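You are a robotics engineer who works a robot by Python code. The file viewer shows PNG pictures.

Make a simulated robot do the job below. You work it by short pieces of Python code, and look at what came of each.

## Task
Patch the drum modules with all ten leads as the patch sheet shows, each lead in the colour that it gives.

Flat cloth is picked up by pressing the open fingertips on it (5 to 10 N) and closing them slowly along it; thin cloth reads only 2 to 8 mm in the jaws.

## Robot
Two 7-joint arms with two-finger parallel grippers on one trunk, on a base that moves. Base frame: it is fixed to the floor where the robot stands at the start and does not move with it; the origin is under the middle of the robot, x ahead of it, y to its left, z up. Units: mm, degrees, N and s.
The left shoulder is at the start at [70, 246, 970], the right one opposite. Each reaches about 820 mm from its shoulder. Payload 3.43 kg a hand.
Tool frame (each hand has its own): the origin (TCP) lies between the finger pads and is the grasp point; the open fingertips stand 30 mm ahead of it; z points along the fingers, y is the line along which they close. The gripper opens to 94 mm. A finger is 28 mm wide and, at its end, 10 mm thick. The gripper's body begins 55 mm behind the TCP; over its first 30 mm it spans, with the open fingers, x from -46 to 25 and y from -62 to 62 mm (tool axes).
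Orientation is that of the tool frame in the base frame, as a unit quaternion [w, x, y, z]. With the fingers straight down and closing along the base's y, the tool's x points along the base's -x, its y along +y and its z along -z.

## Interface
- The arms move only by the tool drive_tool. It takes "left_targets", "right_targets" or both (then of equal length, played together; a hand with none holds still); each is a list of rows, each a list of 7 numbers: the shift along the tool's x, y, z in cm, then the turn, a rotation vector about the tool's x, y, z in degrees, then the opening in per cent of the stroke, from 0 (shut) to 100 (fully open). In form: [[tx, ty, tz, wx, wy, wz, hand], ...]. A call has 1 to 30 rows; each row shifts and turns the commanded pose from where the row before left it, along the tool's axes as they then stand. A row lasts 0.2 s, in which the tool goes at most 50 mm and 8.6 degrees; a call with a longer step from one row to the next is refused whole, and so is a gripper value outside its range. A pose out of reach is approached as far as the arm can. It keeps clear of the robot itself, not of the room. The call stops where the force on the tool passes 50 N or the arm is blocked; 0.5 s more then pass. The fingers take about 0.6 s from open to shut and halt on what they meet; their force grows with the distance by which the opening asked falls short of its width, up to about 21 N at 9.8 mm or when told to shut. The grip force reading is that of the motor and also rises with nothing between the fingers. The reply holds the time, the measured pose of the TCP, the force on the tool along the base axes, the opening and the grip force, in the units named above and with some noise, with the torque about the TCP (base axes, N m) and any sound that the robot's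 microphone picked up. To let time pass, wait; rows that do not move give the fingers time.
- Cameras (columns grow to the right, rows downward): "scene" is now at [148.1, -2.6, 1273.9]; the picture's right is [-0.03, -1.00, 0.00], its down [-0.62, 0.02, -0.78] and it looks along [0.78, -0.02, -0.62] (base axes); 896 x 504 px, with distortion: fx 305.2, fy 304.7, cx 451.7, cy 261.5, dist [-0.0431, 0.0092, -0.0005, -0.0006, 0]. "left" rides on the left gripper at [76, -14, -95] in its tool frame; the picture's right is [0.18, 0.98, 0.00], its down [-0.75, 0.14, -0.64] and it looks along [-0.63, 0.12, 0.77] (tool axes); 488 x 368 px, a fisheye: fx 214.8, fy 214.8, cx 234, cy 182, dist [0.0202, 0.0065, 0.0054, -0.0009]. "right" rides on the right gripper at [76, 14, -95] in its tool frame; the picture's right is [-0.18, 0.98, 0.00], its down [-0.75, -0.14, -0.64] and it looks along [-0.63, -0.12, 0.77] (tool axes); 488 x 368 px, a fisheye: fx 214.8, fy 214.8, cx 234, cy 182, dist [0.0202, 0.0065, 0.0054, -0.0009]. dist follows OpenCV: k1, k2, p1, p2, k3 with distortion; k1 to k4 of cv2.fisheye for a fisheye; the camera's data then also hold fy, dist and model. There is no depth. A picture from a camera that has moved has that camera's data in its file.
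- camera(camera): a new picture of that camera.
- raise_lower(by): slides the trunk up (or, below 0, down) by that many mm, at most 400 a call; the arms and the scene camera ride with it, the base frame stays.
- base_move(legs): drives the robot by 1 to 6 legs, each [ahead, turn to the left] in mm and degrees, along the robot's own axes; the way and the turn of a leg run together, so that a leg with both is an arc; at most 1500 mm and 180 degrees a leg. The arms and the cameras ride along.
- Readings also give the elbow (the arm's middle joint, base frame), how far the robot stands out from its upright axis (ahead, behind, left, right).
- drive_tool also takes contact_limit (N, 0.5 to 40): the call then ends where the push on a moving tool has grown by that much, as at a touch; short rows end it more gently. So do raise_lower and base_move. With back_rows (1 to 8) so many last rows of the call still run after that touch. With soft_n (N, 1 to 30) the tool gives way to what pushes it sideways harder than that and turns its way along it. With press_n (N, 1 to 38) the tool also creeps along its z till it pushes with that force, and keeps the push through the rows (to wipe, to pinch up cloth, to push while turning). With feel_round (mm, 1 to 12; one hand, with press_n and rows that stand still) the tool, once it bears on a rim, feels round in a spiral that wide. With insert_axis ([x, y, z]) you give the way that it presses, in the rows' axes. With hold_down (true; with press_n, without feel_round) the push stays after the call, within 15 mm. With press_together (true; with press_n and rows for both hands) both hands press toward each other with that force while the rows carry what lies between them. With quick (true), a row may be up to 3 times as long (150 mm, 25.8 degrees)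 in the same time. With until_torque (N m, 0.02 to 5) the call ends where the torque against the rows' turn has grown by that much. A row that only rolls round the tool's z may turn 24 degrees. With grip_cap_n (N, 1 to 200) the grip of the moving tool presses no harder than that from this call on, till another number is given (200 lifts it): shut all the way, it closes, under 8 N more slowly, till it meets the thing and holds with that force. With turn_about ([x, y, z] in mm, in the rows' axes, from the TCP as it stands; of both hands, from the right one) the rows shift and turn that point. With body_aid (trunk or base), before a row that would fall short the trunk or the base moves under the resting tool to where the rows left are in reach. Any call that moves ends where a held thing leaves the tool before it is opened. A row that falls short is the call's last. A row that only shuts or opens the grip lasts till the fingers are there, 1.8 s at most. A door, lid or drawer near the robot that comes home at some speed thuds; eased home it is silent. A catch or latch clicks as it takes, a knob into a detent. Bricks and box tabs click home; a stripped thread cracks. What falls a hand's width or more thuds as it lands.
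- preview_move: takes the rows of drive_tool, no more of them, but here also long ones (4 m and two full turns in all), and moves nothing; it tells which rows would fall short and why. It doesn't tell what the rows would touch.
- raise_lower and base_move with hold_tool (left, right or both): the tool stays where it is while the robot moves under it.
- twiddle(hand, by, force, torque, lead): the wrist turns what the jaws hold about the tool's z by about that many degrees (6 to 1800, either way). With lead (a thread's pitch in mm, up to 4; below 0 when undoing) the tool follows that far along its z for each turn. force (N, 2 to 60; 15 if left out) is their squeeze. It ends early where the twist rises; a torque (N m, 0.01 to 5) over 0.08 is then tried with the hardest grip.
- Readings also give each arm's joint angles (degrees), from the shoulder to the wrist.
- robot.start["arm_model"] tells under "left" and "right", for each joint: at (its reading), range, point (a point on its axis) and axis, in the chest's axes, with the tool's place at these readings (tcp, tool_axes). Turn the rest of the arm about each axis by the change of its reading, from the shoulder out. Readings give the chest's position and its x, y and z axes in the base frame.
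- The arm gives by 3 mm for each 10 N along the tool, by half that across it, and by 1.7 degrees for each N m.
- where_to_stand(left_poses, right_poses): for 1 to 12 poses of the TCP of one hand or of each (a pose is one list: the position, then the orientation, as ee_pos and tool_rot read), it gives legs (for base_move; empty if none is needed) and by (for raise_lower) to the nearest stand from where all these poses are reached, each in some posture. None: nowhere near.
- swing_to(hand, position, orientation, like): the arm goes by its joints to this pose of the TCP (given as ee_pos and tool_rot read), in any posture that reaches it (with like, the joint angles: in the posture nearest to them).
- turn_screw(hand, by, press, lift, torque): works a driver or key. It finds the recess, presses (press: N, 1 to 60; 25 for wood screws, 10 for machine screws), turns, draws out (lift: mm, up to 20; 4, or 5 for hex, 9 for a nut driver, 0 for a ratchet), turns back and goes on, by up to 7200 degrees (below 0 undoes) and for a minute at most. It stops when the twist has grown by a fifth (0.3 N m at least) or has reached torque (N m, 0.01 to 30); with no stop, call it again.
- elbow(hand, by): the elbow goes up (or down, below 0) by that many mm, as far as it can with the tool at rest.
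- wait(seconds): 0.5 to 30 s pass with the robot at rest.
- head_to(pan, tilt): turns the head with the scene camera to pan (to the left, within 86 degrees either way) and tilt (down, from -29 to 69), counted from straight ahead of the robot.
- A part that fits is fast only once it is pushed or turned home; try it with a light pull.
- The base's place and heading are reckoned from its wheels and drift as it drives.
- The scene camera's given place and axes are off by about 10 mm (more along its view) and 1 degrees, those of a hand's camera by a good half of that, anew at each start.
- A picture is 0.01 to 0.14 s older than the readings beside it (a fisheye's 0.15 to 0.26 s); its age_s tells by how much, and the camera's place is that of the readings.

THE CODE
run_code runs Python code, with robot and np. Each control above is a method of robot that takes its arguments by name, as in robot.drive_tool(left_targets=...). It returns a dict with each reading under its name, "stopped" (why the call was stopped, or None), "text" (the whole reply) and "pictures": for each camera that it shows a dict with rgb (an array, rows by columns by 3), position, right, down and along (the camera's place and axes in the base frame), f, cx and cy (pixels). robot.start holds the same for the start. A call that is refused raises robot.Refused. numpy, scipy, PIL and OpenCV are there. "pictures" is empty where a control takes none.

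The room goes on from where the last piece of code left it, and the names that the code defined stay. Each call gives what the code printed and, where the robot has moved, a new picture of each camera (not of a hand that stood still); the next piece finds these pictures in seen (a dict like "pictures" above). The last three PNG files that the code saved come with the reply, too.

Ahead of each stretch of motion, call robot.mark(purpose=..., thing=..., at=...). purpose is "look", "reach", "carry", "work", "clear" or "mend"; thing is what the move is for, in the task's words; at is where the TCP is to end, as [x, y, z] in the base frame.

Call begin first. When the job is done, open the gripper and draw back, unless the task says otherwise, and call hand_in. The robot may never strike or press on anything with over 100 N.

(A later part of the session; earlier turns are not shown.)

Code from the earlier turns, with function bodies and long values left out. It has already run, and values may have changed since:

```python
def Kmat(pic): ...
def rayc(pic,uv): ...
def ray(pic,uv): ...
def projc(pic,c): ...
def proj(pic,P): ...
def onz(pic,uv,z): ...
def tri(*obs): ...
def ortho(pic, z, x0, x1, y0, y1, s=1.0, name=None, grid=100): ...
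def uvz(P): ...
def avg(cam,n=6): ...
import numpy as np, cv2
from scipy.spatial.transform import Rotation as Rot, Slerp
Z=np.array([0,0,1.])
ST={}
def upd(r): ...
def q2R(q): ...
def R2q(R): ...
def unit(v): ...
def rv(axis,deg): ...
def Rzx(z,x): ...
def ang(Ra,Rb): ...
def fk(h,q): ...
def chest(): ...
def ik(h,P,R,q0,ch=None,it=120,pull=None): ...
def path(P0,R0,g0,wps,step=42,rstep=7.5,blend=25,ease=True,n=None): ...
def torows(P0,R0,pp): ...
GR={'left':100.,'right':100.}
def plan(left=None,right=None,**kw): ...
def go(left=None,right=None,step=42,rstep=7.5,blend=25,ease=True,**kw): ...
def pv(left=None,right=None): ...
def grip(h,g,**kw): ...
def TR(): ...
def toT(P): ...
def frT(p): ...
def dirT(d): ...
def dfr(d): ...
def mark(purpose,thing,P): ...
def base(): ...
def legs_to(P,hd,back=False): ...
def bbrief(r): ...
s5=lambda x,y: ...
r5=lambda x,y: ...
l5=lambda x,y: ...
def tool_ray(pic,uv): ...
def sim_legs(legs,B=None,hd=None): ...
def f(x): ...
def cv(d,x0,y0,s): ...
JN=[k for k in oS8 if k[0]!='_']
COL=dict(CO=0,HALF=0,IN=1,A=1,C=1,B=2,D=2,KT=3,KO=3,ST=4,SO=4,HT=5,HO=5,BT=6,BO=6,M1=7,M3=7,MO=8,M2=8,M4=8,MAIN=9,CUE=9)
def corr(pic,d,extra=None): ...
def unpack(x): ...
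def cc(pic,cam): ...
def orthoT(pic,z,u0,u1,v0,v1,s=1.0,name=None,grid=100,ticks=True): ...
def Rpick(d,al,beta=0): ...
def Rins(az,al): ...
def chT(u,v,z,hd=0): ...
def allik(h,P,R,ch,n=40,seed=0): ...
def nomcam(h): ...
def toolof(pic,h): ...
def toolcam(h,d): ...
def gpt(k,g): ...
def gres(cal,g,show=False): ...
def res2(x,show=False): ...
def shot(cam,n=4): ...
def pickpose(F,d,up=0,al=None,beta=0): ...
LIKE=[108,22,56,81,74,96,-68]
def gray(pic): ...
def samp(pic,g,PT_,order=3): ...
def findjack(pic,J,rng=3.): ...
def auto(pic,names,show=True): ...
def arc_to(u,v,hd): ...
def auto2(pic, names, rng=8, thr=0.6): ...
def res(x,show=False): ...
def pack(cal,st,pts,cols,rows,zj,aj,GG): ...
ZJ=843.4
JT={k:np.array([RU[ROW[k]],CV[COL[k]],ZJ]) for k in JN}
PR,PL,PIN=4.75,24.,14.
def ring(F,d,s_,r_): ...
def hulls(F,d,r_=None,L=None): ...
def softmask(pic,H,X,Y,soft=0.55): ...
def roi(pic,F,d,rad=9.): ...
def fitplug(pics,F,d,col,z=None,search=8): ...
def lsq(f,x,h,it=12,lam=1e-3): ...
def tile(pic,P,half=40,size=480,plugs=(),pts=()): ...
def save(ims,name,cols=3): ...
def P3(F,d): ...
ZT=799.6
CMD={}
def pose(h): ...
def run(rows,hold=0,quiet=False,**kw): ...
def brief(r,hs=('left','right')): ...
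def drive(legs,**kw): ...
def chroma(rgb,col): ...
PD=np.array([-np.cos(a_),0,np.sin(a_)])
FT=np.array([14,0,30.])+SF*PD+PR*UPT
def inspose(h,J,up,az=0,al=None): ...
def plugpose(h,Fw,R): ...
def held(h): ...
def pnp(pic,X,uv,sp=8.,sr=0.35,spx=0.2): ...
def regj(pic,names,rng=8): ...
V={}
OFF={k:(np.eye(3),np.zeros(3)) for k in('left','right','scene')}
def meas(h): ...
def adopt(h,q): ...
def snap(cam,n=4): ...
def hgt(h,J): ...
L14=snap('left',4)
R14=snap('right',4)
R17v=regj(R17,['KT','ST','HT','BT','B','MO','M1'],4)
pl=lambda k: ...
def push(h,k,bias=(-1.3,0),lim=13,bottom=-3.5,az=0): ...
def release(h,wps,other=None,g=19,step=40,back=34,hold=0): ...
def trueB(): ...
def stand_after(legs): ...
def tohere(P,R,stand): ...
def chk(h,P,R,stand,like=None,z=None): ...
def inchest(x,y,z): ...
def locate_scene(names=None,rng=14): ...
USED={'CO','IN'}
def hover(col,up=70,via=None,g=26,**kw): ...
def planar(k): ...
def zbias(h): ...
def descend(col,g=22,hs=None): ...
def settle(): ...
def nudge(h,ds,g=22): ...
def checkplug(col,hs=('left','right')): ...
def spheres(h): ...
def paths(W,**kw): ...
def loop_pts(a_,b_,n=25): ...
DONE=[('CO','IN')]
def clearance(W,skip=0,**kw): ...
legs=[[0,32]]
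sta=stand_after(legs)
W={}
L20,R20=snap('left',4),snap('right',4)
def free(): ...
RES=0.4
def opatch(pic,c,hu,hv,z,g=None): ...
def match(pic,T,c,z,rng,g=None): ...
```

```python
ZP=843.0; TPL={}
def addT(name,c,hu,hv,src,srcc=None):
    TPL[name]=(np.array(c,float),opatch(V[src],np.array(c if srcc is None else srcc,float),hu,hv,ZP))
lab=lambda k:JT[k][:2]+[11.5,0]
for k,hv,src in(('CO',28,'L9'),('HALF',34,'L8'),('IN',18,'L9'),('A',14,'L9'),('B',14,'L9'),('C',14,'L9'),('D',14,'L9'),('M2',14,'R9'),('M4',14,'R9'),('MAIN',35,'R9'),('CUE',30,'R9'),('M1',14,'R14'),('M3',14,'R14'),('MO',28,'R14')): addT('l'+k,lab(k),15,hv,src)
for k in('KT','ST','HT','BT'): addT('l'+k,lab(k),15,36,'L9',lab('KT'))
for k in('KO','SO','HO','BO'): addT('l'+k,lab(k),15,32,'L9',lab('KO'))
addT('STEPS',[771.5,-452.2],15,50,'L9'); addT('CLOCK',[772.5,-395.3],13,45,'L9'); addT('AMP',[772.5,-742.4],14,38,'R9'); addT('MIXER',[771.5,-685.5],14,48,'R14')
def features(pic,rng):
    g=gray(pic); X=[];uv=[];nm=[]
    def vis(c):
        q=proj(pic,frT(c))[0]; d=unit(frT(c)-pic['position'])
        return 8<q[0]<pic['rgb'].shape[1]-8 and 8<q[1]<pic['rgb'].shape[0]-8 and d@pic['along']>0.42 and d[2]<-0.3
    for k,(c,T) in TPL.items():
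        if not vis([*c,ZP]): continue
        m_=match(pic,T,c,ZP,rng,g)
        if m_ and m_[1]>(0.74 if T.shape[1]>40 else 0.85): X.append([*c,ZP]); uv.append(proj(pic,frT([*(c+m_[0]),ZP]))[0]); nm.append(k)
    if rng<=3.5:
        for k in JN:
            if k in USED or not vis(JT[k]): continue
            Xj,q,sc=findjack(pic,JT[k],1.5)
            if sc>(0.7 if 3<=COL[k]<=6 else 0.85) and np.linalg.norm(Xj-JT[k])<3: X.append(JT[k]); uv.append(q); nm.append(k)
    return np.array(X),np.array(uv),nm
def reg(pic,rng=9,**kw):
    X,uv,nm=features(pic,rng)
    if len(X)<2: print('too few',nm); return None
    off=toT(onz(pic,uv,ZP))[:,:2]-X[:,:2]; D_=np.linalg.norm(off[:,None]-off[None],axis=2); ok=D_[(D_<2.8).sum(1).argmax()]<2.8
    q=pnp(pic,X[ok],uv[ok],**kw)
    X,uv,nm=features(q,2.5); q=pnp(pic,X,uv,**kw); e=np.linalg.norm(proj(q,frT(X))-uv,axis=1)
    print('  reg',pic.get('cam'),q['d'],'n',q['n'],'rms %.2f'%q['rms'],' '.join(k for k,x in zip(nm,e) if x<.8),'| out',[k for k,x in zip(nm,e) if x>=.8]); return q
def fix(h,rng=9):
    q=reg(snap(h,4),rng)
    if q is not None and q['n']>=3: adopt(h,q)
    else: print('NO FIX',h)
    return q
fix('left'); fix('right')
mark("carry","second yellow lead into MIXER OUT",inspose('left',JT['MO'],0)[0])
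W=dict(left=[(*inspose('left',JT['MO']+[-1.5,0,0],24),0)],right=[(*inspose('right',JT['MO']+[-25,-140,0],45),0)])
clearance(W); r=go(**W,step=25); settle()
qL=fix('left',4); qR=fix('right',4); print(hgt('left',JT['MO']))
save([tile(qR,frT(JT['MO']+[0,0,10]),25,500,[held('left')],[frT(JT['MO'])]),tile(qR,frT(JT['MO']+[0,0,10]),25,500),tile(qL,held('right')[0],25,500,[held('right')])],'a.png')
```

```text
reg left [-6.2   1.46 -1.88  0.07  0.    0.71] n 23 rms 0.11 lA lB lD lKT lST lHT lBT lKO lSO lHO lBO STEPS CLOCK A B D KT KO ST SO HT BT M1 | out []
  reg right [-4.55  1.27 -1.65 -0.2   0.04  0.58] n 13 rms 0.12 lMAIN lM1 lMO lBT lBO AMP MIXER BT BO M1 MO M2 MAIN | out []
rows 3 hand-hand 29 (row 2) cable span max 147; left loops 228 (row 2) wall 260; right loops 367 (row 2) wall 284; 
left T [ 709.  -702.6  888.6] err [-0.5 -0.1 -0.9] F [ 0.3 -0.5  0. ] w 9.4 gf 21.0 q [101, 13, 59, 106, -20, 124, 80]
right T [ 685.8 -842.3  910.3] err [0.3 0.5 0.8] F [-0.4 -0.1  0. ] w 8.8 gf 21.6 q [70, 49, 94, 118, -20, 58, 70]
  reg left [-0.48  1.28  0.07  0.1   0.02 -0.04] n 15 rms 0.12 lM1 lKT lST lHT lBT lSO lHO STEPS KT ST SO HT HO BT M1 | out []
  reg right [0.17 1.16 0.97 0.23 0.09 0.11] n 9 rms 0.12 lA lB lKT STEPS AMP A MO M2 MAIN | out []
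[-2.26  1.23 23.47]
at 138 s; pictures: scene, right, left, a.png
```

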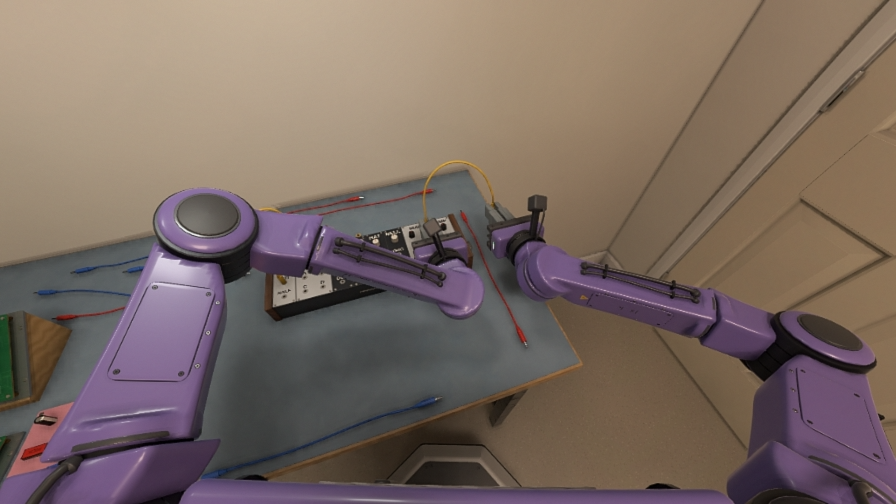

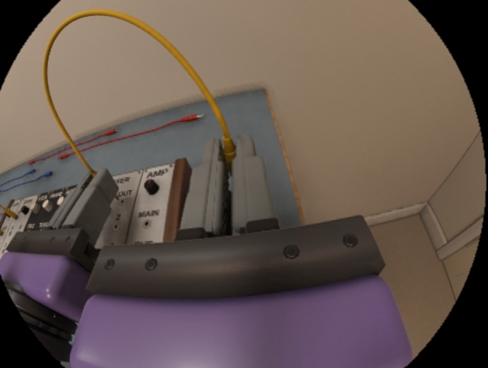

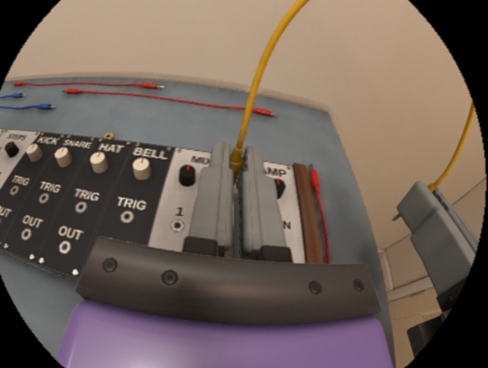

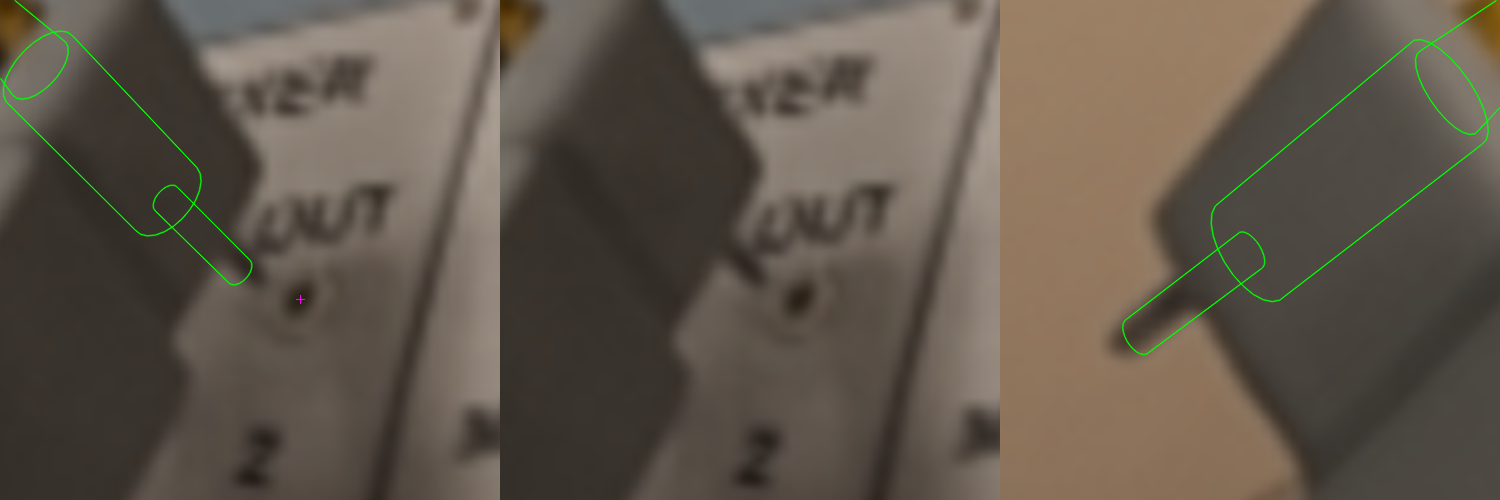

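```python
mark("work","second yellow lead into MIXER OUT",inspose('left',JT['MO'],0)[0])
r=push('left','MO',bias=(-1.4,0))
```

```text
STOPPED: stopped in row 17 (left hand): the force on the tool changed by as much as was asked; the commanded pose now l
left T [ 707.8 -702.5  868.5] err [-1.5 -0.   6. ] F [-0.9  1.1  3.8] w 9.4 gf 20.5 q [98, 11, 57, 104, -23, 125, 82]
  | heard: snap
   height [-2.4 -0.1  4.1] torque [ 0.05 -0.09  0.07]
at 142 s; pictures: scene, left
```

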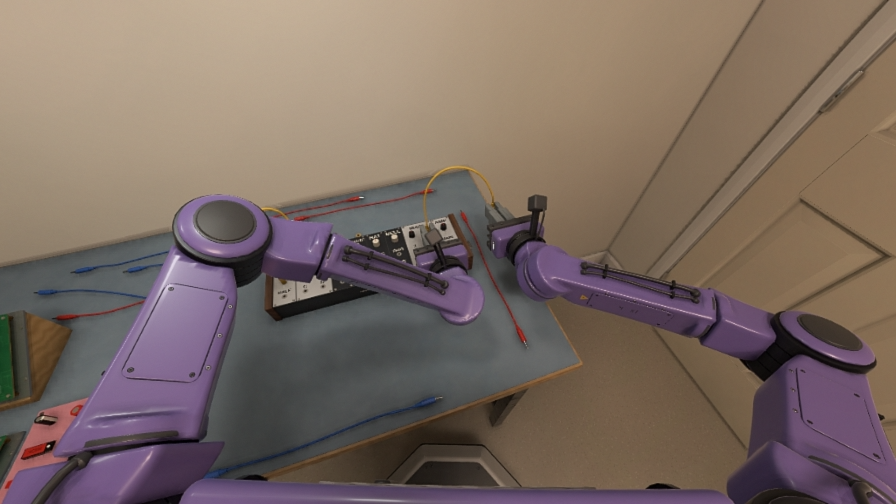

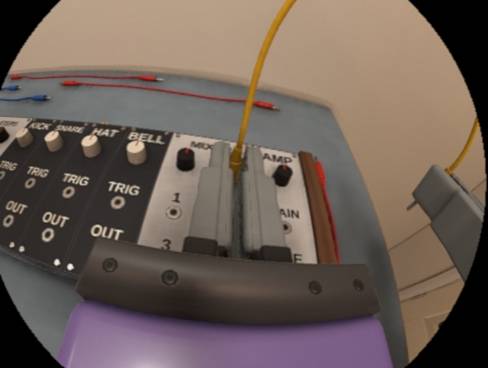

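```python
def clear_pp(pl,skip=0):
    n=len(next(iter(pl.values()))); pl=dict(pl); act=list(pl)
    for h in('left','right'):
        if h not in pl: pl[h]=[(*pose(h),0)]*n
    C_={h:[(spheres(h)[:,:3]@R.T+P,spheres(h)[:,3]) for P,R,g in pl[h]] for h in pl}
    hh=[(np.linalg.norm(a_[0][:,None]-b_[0][None],axis=2)-a_[1][:,None]-b_[1][None]).min() for a_,b_ in zip(C_['left'],C_['right'])]
    sep=[np.linalg.norm((a_[0]+a_[1]@(FT-33*PD))-(b_[0]+b_[1]@(FT-33*PD))) for a_,b_ in zip(pl['left'],pl['right'])]
    LP=frT(np.vstack([loop_pts(*d) for d in DONE])); print('rows',n,'hand-hand %.0f (row %d)'%(min(hh),np.argmin(hh)),'span max %.0f'%max(sep),end='; '); o={'hh':min(hh)}
    for h in act:
        lc=[(np.linalg.norm(a_[0][:,None]-LP[None],axis=2)-a_[1][:,None]).min() for a_ in C_[h]][skip:]; wl=min((1000-toT(a_[0])[:,0]-a_[1]).min() for a_ in C_[h]); o[h]=min(lc)
        print(h,'loops %.0f (row %d) wall %.0f'%(min(lc),np.argmin(lc)+skip,wl),end='; ')
    print(); return o
def clearance(W,skip=0,**kw): return clear_pp(paths(W,**kw),skip)
def release_plan(h,wps,other=None,delay=0,g=19,step=40,back=34):
    P,R=pose(h); P1=P+(1.5 if ST[h+'_force'][2]>7 else 0.4)*Z; f=unit([R[0,2],R[1,2],0]); o='left' if h=='right' else 'right'
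    w=[(P1-back*unit(f-0.15*Z),R,g)]+list(wps); pp=path(P1,R,g,w,step=step,blend=10); pl={}
    if other:
        Po,Ro=pose(o); po=path(Po,Ro,GR[o],other,step=step,blend=15,n=max(1,len(pp)-delay)); po=[(Po,Ro,GR[o])]*(2+delay)+po
        pp=pp+[pp[-1]]*(len(po)-2-len(pp)) if delay else path(P1,R,g,w,step=step,blend=10,n=len(po)-2); pl[o]=po
    pl[h]=[(P1,R,0),(P1,R,g)]+pp; return pl
def runpl(pl,**kw):
    rows={h:torows(*pose(h),v) for h,v in pl.items()}
    for h in rows:
        for w in rows[h]:
            if np.abs(w[:6]).max()<1e-6: w[:6]=[0]*6
    return run(rows,**kw)
def swap(h,k2,bias,side=140,up=45,via=None):
    """h lets go and stands by; the other hand goes to its jack"""
    o='left' if h=='right' else 'right'; sg=1 if h=='left' else -1; P,R=pose(h); v0=toT(P)[1]; vs=JT[k2][1]+sg*side
    if sg*(v0-vs)>0: vs=v0
    Ps,Rs=inspose(h,[635,vs,ZJ],up); Pm=P.copy(); Pm=frT([toT(Ps)[0],v0+0.25*(vs-v0),toT(P)[2]+14])
    ow=(via or [])+[(*inspose(o,JT[k2]+[bias-8,0,0],32),0),(*inspose(o,JT[k2]+[bias,0,0],24),0)]
    return release_plan(h,[(Pm,R,19),(Ps,Rs,19)],other=ow,delay=3,step=32)
USED|={'MO'}
pl=swap('left','MAIN',-0.8); o=clear_pp(pl); assert o['hh']>12
mark("carry","second yellow lead into AMP MAIN",inspose('right',JT['MAIN'],0)[0])
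r=runpl(pl); settle()
qR=fix('right',4); qL=fix('left',4); print(hgt('right',JT['MAIN']))
seat=lambda k:(frT(JT[k]+[0,0,2.0]),-Z)
save([tile(qL,frT(JT['MAIN']+[0,0,10]),25,500,[held('right')],[frT(JT['MAIN'])]),tile(qL,frT(JT['MO']+[0,0,10]),25,500,[seat('MO')])],'a.png')
```

```text
rows 10 hand-hand 30 (row 9) span max 174; right loops 277 (row 9) wall 283; left loops 182 (row 8) wall 261; 
right T [ 677.  -742.3  889.3] err [-2.3  0.2  0.9] F [ 0.1  0.9 -0.1] w 8.8 gf 20.5 q [68, 34, 89, 117, -31, 76, 67]
left T [ 607.6 -602.4  909.8] err [ 0.4  0.1 -0.4] F [-0.8 -0.1 -0.6] w 17.7 gf 0.1 q [116, 16, 51, 137, -24, 146, 84]
  reg right [-1.3  -0.06  0.03  0.1   0.08  0.03] n 23 rms 0.13 lA lB lM1 lM3 lKT lST lHT lBT lKO lSO lHO lBO MIXER A B ST SO HT HO BT BO M1 M3 | out []
  reg left [ 1.37 -0.7  -0.91 -0.13  0.11  0.  ] n 28 rms 0.12 lHALF lA lB lC lD lM4 lMAIN lM1 lM3 lKT lST lKO lSO HALF A C B D KT KO ST SO M1 M3 M2 M4 MAIN CUE | out []
[-2.9   0.09 24.07]
at 145 s; pictures: scene, right, left, a.png
```

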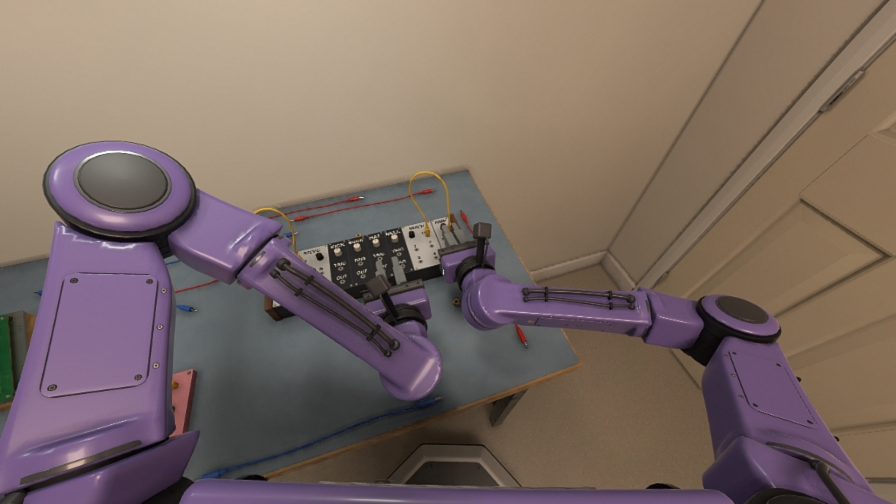

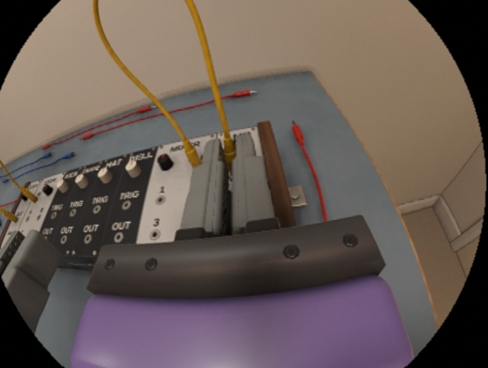

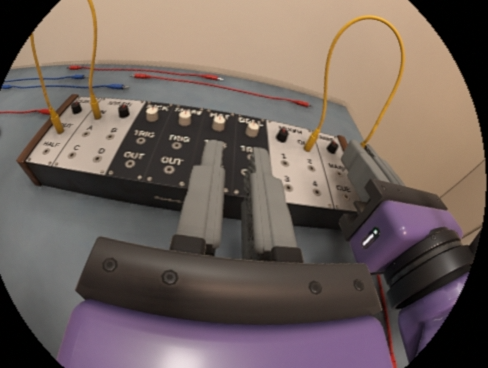

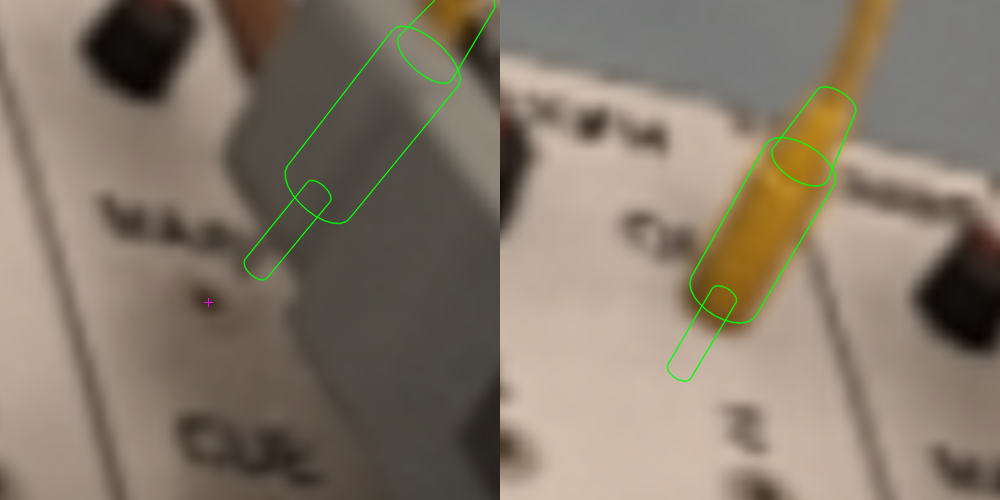

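```python
seat=lambda k:(frT(JT[k]+[0,0,0.3]),-Z)
mark("work","second yellow lead into AMP MAIN",inspose('right',JT['MAIN'],0)[0])
r=push('right','MAIN',bias=(-0.8,0),bottom=-2.5)
```

```text
right T [ 676.6 -743.1  868.2] err [-1.2 -0.6  5.7] F [-2.7 -3.   9.8] w 8.8 gf 20.9 q [66, 33, 88, 114, -36, 74, 69]
  | heard: snap
   height [-1.8 -0.6  3.6] torque [-0.05 -0.18 -0.04]
at 149 s; pictures: scene, right
```

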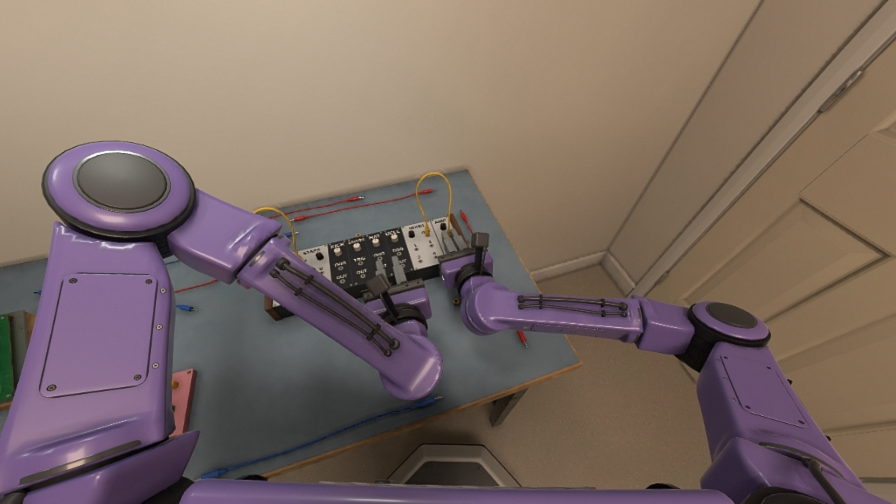

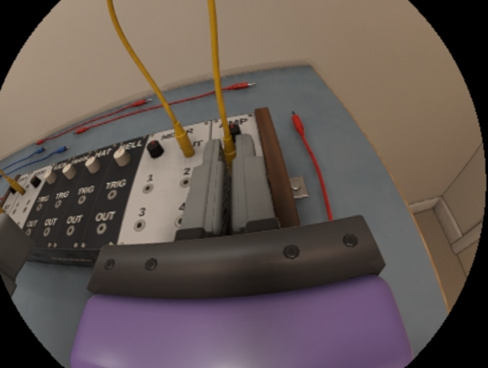

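```python
USED|={'MAIN'}; DONE.append(('MO','MAIN'))
def armclear(pts_):
    LP=frT(np.vstack([loop_pts(*d) for d in DONE])); t=np.linspace(0,1,20)[:,None]; A=pts_[3]+(pts_[5]-pts_[3])*t; rad=np.interp(t[:,0],[0,.15,.4,.9,1],[62,55,42,42,52])
    return (np.linalg.norm(A[:,None]-LP[None],axis=2)-rad[:,None]).min()
def chk(h,P,R,stand,like=None,z=None):
    like=LIKE if like is None else like
    q,e,pts_=ik(h,P,R,like,(stand[0]+Z*(ST['chest position'][2] if z is None else z),rv(Z,stand[1])),pull=like); print('  ',h,q.round(0),'err %.1f'%e,'elbow',toT(pts_[3]).round(0),'wrist',toT(pts_[5]).round(0),'forearm clear %.0f'%armclear(pts_))
PLG={}
for h,F,d in(('left',(830,-812),(1,0)),('right',(459,-808),(-1,0))):
    F2,d2,info=fitplug(V['S10'] if h=='left' else V['R8'],F,d,'r',search=8); print(F2,info); PLG[h]=(F2,d2)
for turn in(-22,-32):
  sta=stand_after([[0,turn]])
  for z in(1055,1120):
    print(turn,z)
    for h in PLG: chk(h,*pickpose(*PLG[h],0),sta,z=z)
```

```text
[ 817.69 -813.89] {'r': np.float64(4.64), 'rms': 0.096, 'yaw': np.float64(-1.7)}
[ 457.98 -810.22] {'r': np.float64(4.67), 'rms': 0.089, 'yaw': np.float64(179.4)}
-22 1055
   left [ 106.   32.   58.   73.   75.   82. -124.] err 0.0 elbow [ 657. -505. 1111.] wrist [ 757. -812. 1018.] forearm clear -7
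   right [104.   7.  70.  94.  81.  97.   9.] err 0.0 elbow [ 254. -993. 1115.] wrist [ 519. -811. 1018.] forearm clear 151
-22 1120
   left [  99.   30.   57.   70.   74.   75. -120.] err 0.0 elbow [ 659. -517. 1144.] wrist [ 757. -812. 1018.] forearm clear 2
   right [97.  5. 67. 91. 78. 92. 11.] err 0.0 elbow [ 264. -990. 1142.] wrist [ 519. -811. 1018.] forearm clear 151
-32 1055
   left [ 112.   50.   53.   87.   69.   83. -119.] err 0.0 elbow [ 685. -499. 1116.] wrist [ 757. -812. 1018.] forearm clear -4
   right [103.  -7.  71.  82.  82. 100.   0.] err 0.0 elbow [ 230. -955. 1110.] wrist [ 519. -811. 1018.] forearm clear 151
-32 1120
   left [ 105.   48.   52.   84.   70.   74. -114.] err 0.0 elbow [ 687. -514. 1156.] wrist [ 757. -812. 1018.] forearm clear 7
   right [96. -8. 67. 79. 79. 94.  3.] err 0.0 elbow [ 239. -952. 1137.] wrist [ 519. -811. 1018.] forearm clear 151
at 149 s; pictures: none, as the robot has not moved
```

```python
legs=[[0,-20]]; sta=stand_after(legs)
Pl,Rl=tohere(*pickpose(*PLG['left'],168),sta); Pr,Rr=tohere(*pickpose(*PLG['right'],70),sta); print(toT(Pl),toT(Pr))
P,R=pose('right'); P2,R2=pose('left')
pl=release_plan('right',[(P+dfr([-70,-15,25]),R,19),(Pr,Rr,26)],other=[(P2+dfr([30,40,70]),Slerp([0,1],Rot.from_matrix([R2,Rl]))(0.3).as_matrix(),22),(Pl,Rl,26)])
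o=clear_pp(pl,3)
print(robot.preview_move(**{h+'_targets':torows(*pose(h),v) for h,v in pl.items()})['text'])
```

```text
[ 842.85 -582.1   999.86] [ 544.36 -687.77  901.86]
rows 26 hand-hand 34 (row 0) span max 310; left loops 76 (row 15) wall 123; right loops 37 (row 3) wall 293; 
left hand would fall short: row 5, 6, 7, 8, 9, 10, 11, 12, 13, 14, 15, 16, 17, 18, 19, 20, 21, 22, 23, 24, 25 (row 5: joint 4 at its end (1 is at the shoulder); short by 6.0 mm and 3.0 degrees; another posture of the arm reaches the last pose; with body_aid the robot looks for a place from which the rows are in reach)
at 149 s; pictures: scene
```

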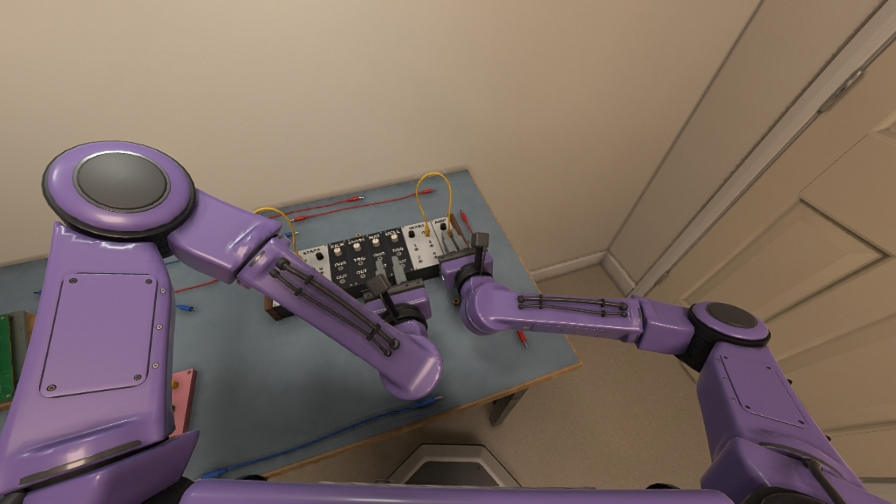

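```python
def sl(Ra,Rb,t): return Slerp([0,1],Rot.from_matrix([Ra,Rb]))(t).as_matrix()
def pvpl(pl):
    rows={h:torows(*pose(h),v if len(v)<=30 else v[(len(v)-1)%2::2]) for h,v in pl.items()}; t=robot.preview_move(**{h+'_targets':v for h,v in rows.items()})['text']; print(t); return t.startswith('every row')
print(dirT(sl(R2,Rl,.5).T))
pl=release_plan('right',[(P+dfr([-70,-15,25]),R,19),(Pr,Rr,26)],other=[(P2+dfr([105,10,60]),sl(R2,Rl,.2),22),(Pl,Rl,26)])
o=clear_pp(pl,3); ok=pvpl(pl)
if ok and o['hh']>15 and o['left']>15:
    mark("reach","red lead",pickpose(*PLG['left'])[0])
    r=runpl(pl); r=upd(robot.raise_lower(by=70)); CMD.clear(); r=drive(legs)
```

```text
[[-0.2  -0.88  0.43]
 [-0.77 -0.12 -0.62]
 [ 0.6  -0.45 -0.66]]
rows 26 hand-hand 34 (row 0) span max 310; left loops 75 (row 13) wall 123; right loops 37 (row 3) wall 293; 
every row is in reach
left T [ 843.1 -582.2  999.9] err [ 0.7 -0.4  0.1] F [-0.8  0.4 -0.4] w 23.8 gf 0.0 q [126, 19, 45, 62, 95, 94, -142]
right T [ 546.2 -686.   897. ] err [ 1.8  1.8 -4.8] F [-0.  -0.8 -0.5] w 23.6 gf 0.0 q [94, 13, 91, 94, 58, 125, -1]
base T [ 164.4 -563.5    0. ] hd -39.8 chest z 1124.0 out [688.0, 272.0, 401.0, 336.0]
left T [ 797.3 -814.6 1068.7] err [] F [-0.3 -0.1  0.7] w 23.8 gf 0.0 q [126, 19, 45, 62, 95, 94, -142]
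right T [ 483.3 -811.   966.7] err [] F [ 0.4  0.8 -1. ] w 23.6 gf 0.0 q [93, 13, 91, 94, 58, 125, -1]
at 158 s; pictures: scene, right, left
```

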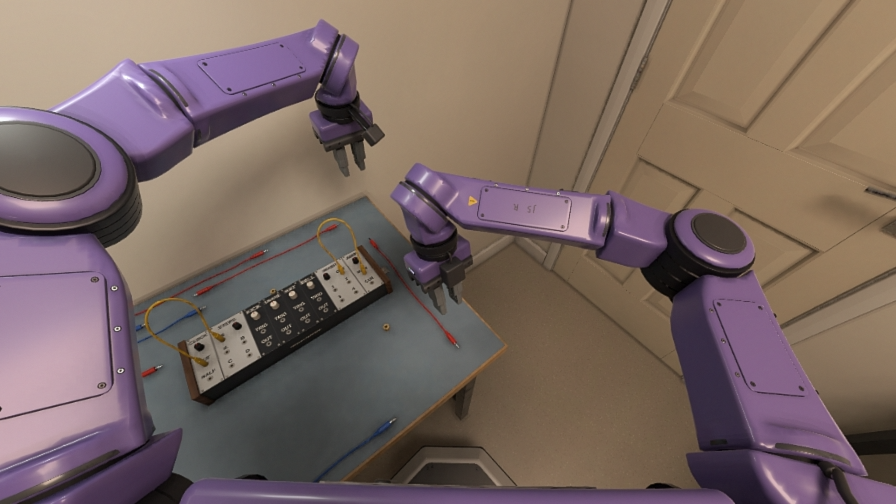

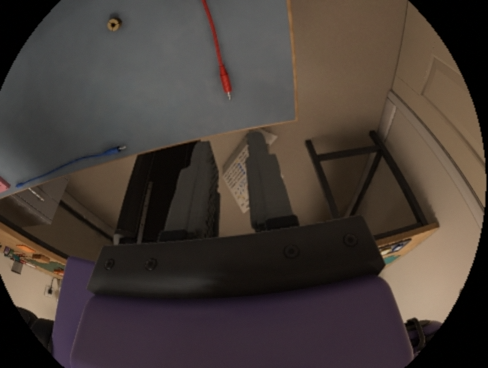

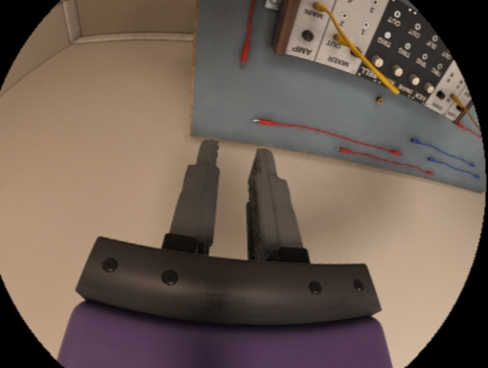

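```python
def run(rows,hold=0,quiet=False,**kw):
    rows={h:v+[[0,0,0,0,0,0,v[-1][6]]]*hold for h,v in rows.items()}
    n=len(next(iter(rows.values()))); parts=int(np.ceil(n/30)); m=int(np.ceil(n/parts)); exp={}
    for h,v in rows.items():
        P,R=pose(h)
        for w in v: P=P+R@np.array(w[:3])*10; R=R@Rot.from_rotvec(np.radians(w[3:6])).as_matrix()
        exp[h]=(P,R)
    for i in range(0,n,m):
        r=upd(robot.drive_tool(**{h+'_targets':v[i:i+m] for h,v in rows.items()},**kw))
        for h,v in rows.items(): GR[h]=v[i:i+m][-1][6]
        if r.get('stopped'): break
    for h in rows:
        M=meas(h); e=M[0]-exp[h][0]; r[h+'_err']=dirT(e)
        if r.get('stopped') or 'press_n' in kw or 'soft_n' in kw or np.linalg.norm(e)>12 or ang(M[1],exp[h][1])>4: CMD[h]=M
        else: CMD[h]=exp[h]
    if not quiet or r.get('stopped'): brief(r,tuple(rows))
    return r
def settle(blend=True):
    r=upd(robot.wait(seconds=0.5))
    for h in list(CMD):
        if not blend: break
        M=meas(h); P,R=CMD[h]; e=M[0]-P
        if np.linalg.norm(e)>3.5 or ang(M[1],R)>1.2: print('  resync',h,dirT(e).round(1),round(ang(M[1],R),1)); CMD[h]=M
        else: CMD[h]=(P+0.4*e,Rot.from_matrix([R,M[1]]).mean([.6,.4]).as_matrix())
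    return r
def hover(col,up=60,via=None,g=26,move=True,**kw):
    if move:
        W={h:(via[h] if via and h in via else [])+[(*pickpose(*PLG[h],up),g)] for h in PLG}; clearance(W,**kw); r=go(**W,**kw)
    settle(); ims=[]
    for h in PLG:
        pic=snap(h); F2,d2,info=fitplug(pic,*PLG[h],col,z=ZT+PR+zbias(h),search=10); print(h,F2,'moved',(F2-PLG[h][0]).round(1),info); PLG[h]=(F2,d2); ims.append(tile(pic,P3(F2,d2)[0],50,450,[P3(F2,d2)]))
    save(ims,'a.png')
for k in OFF: OFF[k]=planar(k)
CMD.clear()
hover('r')
```

```text
rows 6 hand-hand 56 (row 5) span max 306; left loops 53 (row 4) wall 169; right loops 121 (row 5) wall 387; 
left T [ 796.2 -813.3  891.9] err [-1.9 -0.6 -1.6] F [0.1 0.6 0.1] w 23.8 gf 0.0 q [110, 22, 45, 68, 90, 73, -125]
right T [ 479.5 -810.5  891.9] err [ 0.2 -0.9 -1.3] F [-1.8  0.6  0.2] w 23.6 gf 0.1 q [85, 13, 87, 95, 54, 117, 4]
left [ 819.06 -813.41] moved [1.4 0.5] {'r': np.float64(4.66), 'rms': 0.086, 'yaw': np.float64(-1.2)}
right [ 453.34 -808.97] moved [-4.6  1.3] {'r': np.float64(4.57), 'rms': 0.084, 'yaw': np.float64(179.7)}
at 160 s; pictures: scene, right, left, a.png
```

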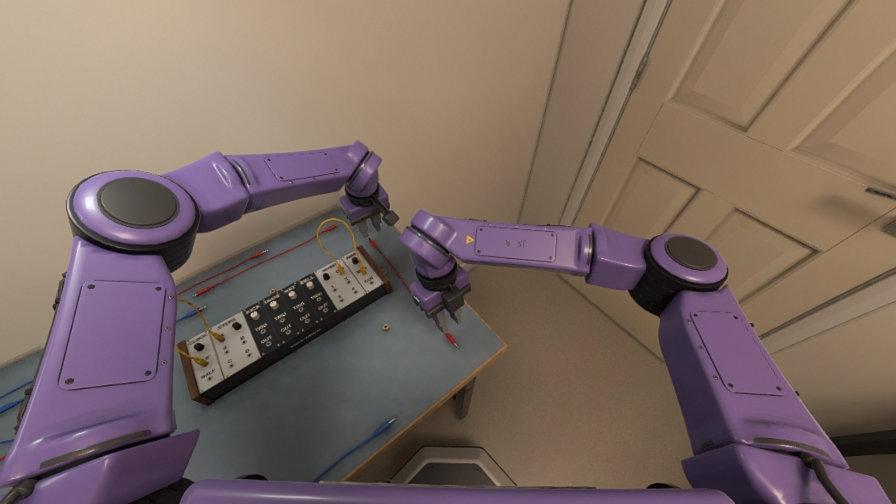

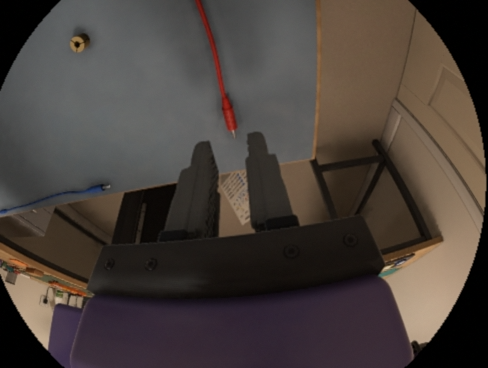

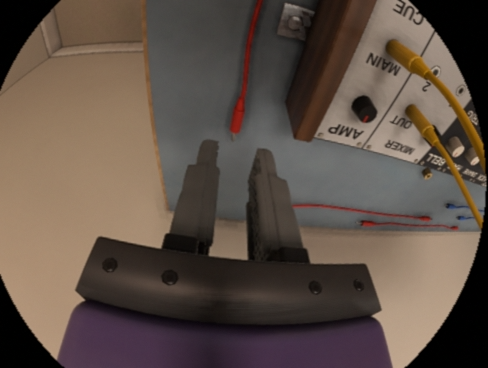

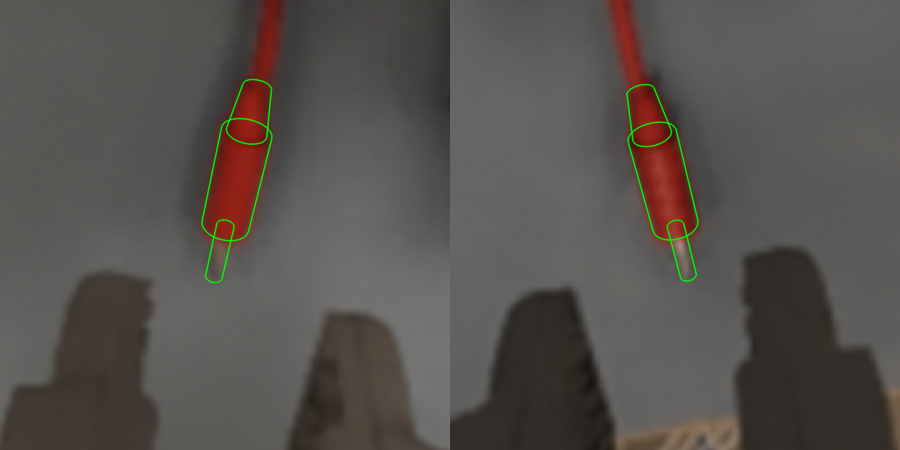

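```python
def descend(col,g=22,hs=None,close=True,beta={}):
    hs=hs or list(PLG); zb={h:zbias(h) for h in hs}; pk=lambda h,u_:pickpose(*PLG[h],u_+zb[h],beta=beta.get(h,0))
    go(**{h:[(*pk(h,5),g)] for h in hs},step=25,quiet=True)
    r=run({h:torows(*pose(h),[(*pk(h,u_),g) for u_ in(2.5,0.5,-1.5)]) for h in hs},hold=2,contact_limit=10,quiet=True)
    for it in range(3):
        low=[h for h in hs if ST[h+'_force'][2]<1.6]
        if not low: break
        run({h:torows(*pose(h),[(pose(h)[0]-1.3*Z,pose(h)[1],g)]) for h in low},hold=2,quiet=True)
    ims=[]; ok=True
    for h in hs:
        pic=snap(h); P,R=pose(h); zt=(P+R@np.array([14,0,30.]))[2]; F2,d2,info=fitplug(pic,toT(P+R@FT)[:2],PLG[h][1],col,z=zt+PR,search=0); X=(frT([*F2,zt+PR])-P)@R
        print(h,'Fz',ST[h+'_force'][2],'corner z %.1f'%(meas(h)[0][2]-P[2]+zt-zb[h]),'plug in tool',X.round(1),info); ims.append(tile(pic,P+R@FT,45,450,[(P+R@FT,R@PD)])); PROT[h]=-13.6-X[0]
        ok&=(-17.5<X[0]<-11.8) and abs(X[1])<3.5 and 1.5<ST[h+'_force'][2]<10
    save(ims,'a.png')
    if ok and close: run({h:[[0,0,0,0,0,0,0]] for h in hs})
    else: print('NOT CLOSED')
    return ok
PROT={}
ok=descend('r')
```

```text
left Fz 5.4 corner z 800.4 plug in tool [-12.4  -0.3  30.8] {'r': np.float64(4.41), 'rms': 0.129, 'yaw': np.float64(-0.9)}
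right Fz 3.4 corner z 800.1 plug in tool [-13.6   1.3  31. ] {'r': np.float64(4.36), 'rms': 0.146, 'yaw': np.float64(179.8)}
left T [ 797.5 -813.   830.4] err [ 0.1 -0.3  2.1] F [ 0.8 -0.   3.3] w 8.9 gf 20.6 q [102, 20, 46, 64, 90, 68, -123]
right T [ 474.9 -809.1  830.4] err [0.  0.1 2.1] F [ 0.  -0.1  5.2] w 8.9 gf 21.1 q [79, 13, 84, 94, 51, 111, 6]
at 163 s; pictures: scene, right, left, a.png
```

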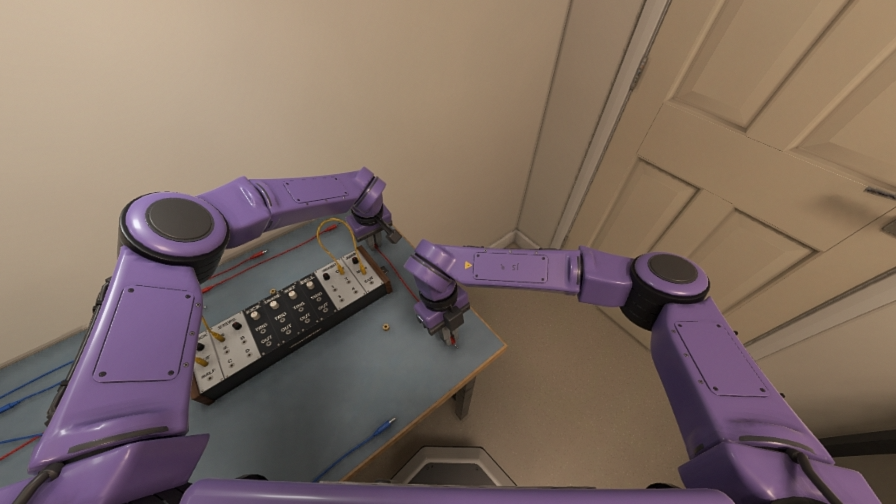

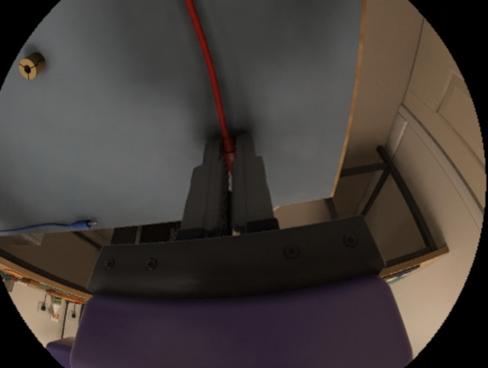

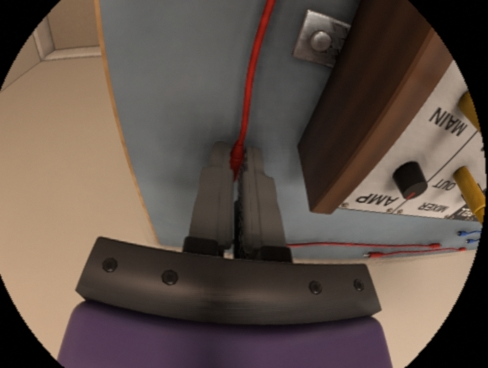

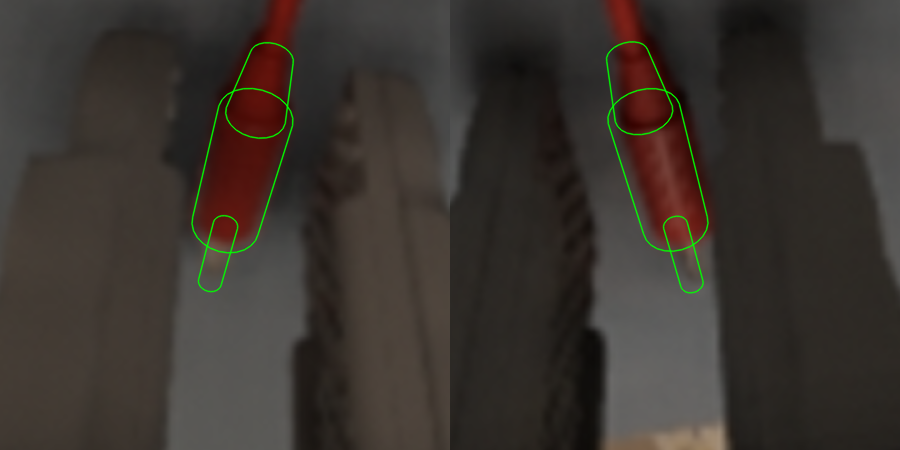

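```python
legs=[[0,48]]; sta=stand_after(legs)
W={}
for h,J in(('left',JT['A']+[-60,0,0]),('right',JT['A']+[-60,-150,0])):
    P,R=pose(h); Pe,Re=tohere(*inspose(h,J,60),sta); print(toT(Pe))
    W[h]=[(P+70*Z+dfr([-10 if h=='left' else 0,-25,0]),R,0)]+([(frT([690,-885,935]),sl(R,Re,.15),0)] if h=='left' else [(frT([415,-930,925]),sl(R,Re,.3),0)])+[(Pe,Re,0)]
    chk(h,*inspose(h,JT['A' if h=='left' else 'ST'],0),sta,[105,24,53,118,-20,99,93])
pl=paths(W); o=clear_pp(pl); ok=pvpl(pl)
```

```text
[ 561.76 -813.62  924.94]
   left [ 96.  20.  45. 115. -37.  99. 101.] err 0.0 elbow [ 466. -190. 1132.] wrist [ 493. -435.  904.] forearm clear 164
[ 450.29 -913.99  924.94]
   right [ 97.   9.  44. 112. -28. 121.  97.] err 0.0 elbow [ 559. -778. 1140.] wrist [ 493. -548.  904.] forearm clear 138
rows 23 hand-hand 19 (row 4) span max 297; left loops 45 (row 10) wall 171; right loops 125 (row 0) wall 395; 
every row is in reach
at 163 s; pictures: scene
```

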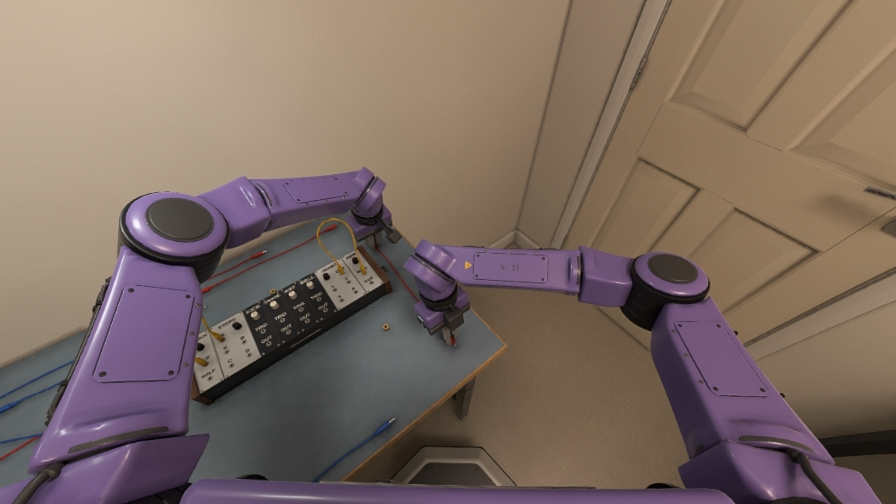

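```python
def path2(W,step=42,rstep=7.5,blend=22):
    hs=list(W); S_={h:[(*pose(h),GR[h])]+[tuple(w) for w in W[h]] for h in hs}; D={h:[np.r_[S_[h][0][0],Rot.from_matrix(S_[h][0][1]).as_quat(),S_[h][0][2]]] for h in hs}
    for i in range(len(W[hs[0]])):
        m=max(2,int(max(max(np.linalg.norm(S_[h][i+1][0]-S_[h][i][0]),ang(S_[h][i][1],S_[h][i+1][1])*step/rstep) for h in hs))); t=np.arange(1,m+1)/m
        for h in hs:
            a_,b_=S_[h][i],S_[h][i+1]
            for tt,q in zip(t,Slerp([0,1],Rot.from_matrix([a_[1],b_[1]]))(t).as_quat()): D[h].append(np.r_[a_[0]+(b_[0]-a_[0])*tt,q if q@D[h][-1][3:7]>0 else -q,a_[2]+(b_[2]-a_[2])*tt])
    d=0
    for h in hs:
        A=np.array(D[h]); B=A.copy(); N=len(A)
        for i in range(N): w=min(blend,i,N-1-i); B[i]=A[i-w:i+w+1].mean(0)
        D[h]=B; Rs=Rot.from_quat(B[:,3:7]); d=np.maximum(d,np.maximum(np.linalg.norm(np.diff(B[:,:3],axis=0),axis=1)/step,np.degrees((Rs[:-1].inv()*Rs[1:]).magnitude())/rstep)+1e-9)
    s_=np.r_[0,np.cumsum(d)]; k=int(np.ceil(s_[-1]+1)); w=np.ones(k)
    if k>=3: w[0]=.6; w[-1]=.4
    out={h:[] for h in hs}
    for t in np.cumsum(w)/w.sum()*s_[-1]:
        for h in hs:
            v=np.array([np.interp(t,s_,D[h][:,j]) for j in range(8)]); out[h].append((v[:3],Rot.from_quat(v[3:7]).as_matrix(),float(np.clip(v[7],0,100))))
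    return out
W['right'][1]=(frT([405,-925,925]),sl(pose('right')[1],W['right'][2][1],.5),0)
pl=path2(W); o=clear_pp(pl); ok=pvpl(pl)
if ok and o['hh']>15:
    mark("carry","red lead into STEPS A",inspose('left',JT['A'],0)[0])
    r=runpl(pl); r=drive(legs); settle(); qL=fix('left',12); qR=fix('right',12)
```

```text
rows 26 hand-hand 36 (row 25) span max 296; left loops 45 (row 13) wall 171; right loops 126 (row 0) wall 395; 
every row is in reach
left T [ 561.8 -813.6  924.9] err [-0.5 -0.8  0. ] F [ 0.1  0.  -0.4] w 8.9 gf 21.0 q [74, 42, 71, 132, -51, 103, 70]
right T [ 450.3 -914.   924.9] err [-0.7 -0.6  1.3] F [-0.2 -0.2  0.7] w 9.0 gf 20.6 q [89, 25, 58, 131, -56, 144, 64]
base T [ 163.1 -566.6    0. ] hd 5.8 chest z 1126.5 out [501.0, 272.0, 488.0, 418.0]
left T [ 614.6 -449.2  924.8] err [] F [ 0.8  0.4 -0.3] w 8.9 gf 21.2 q [74, 42, 70, 132, -51, 103, 70]
right T [ 608.9 -597.9  925.8] err [] F [-0.1 -0.6  0.2] w 9.0 gf 21.7 q [90, 25, 58, 131, -56, 144, 64]
  reg left [ 0.57  2.52 -1.92 -0.07  0.    0.28] n 18 rms 0.17 lHALF lM1 lST lHT lBT lSO lHO lBO CLOCK HALF KT KO ST SO HT HO BO M1 | out []
  reg right [ 2.3   2.38 -1.63 -0.03  0.03  0.17] n 26 rms 0.11 lA lB lC lD lM4 lCUE lM1 lM3 lKT lBT lKO lBO HALF A C B D KT KO BT BO M1 M3 M2 M4 CUE | out []
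at 172 s; pictures: scene, right, left
```

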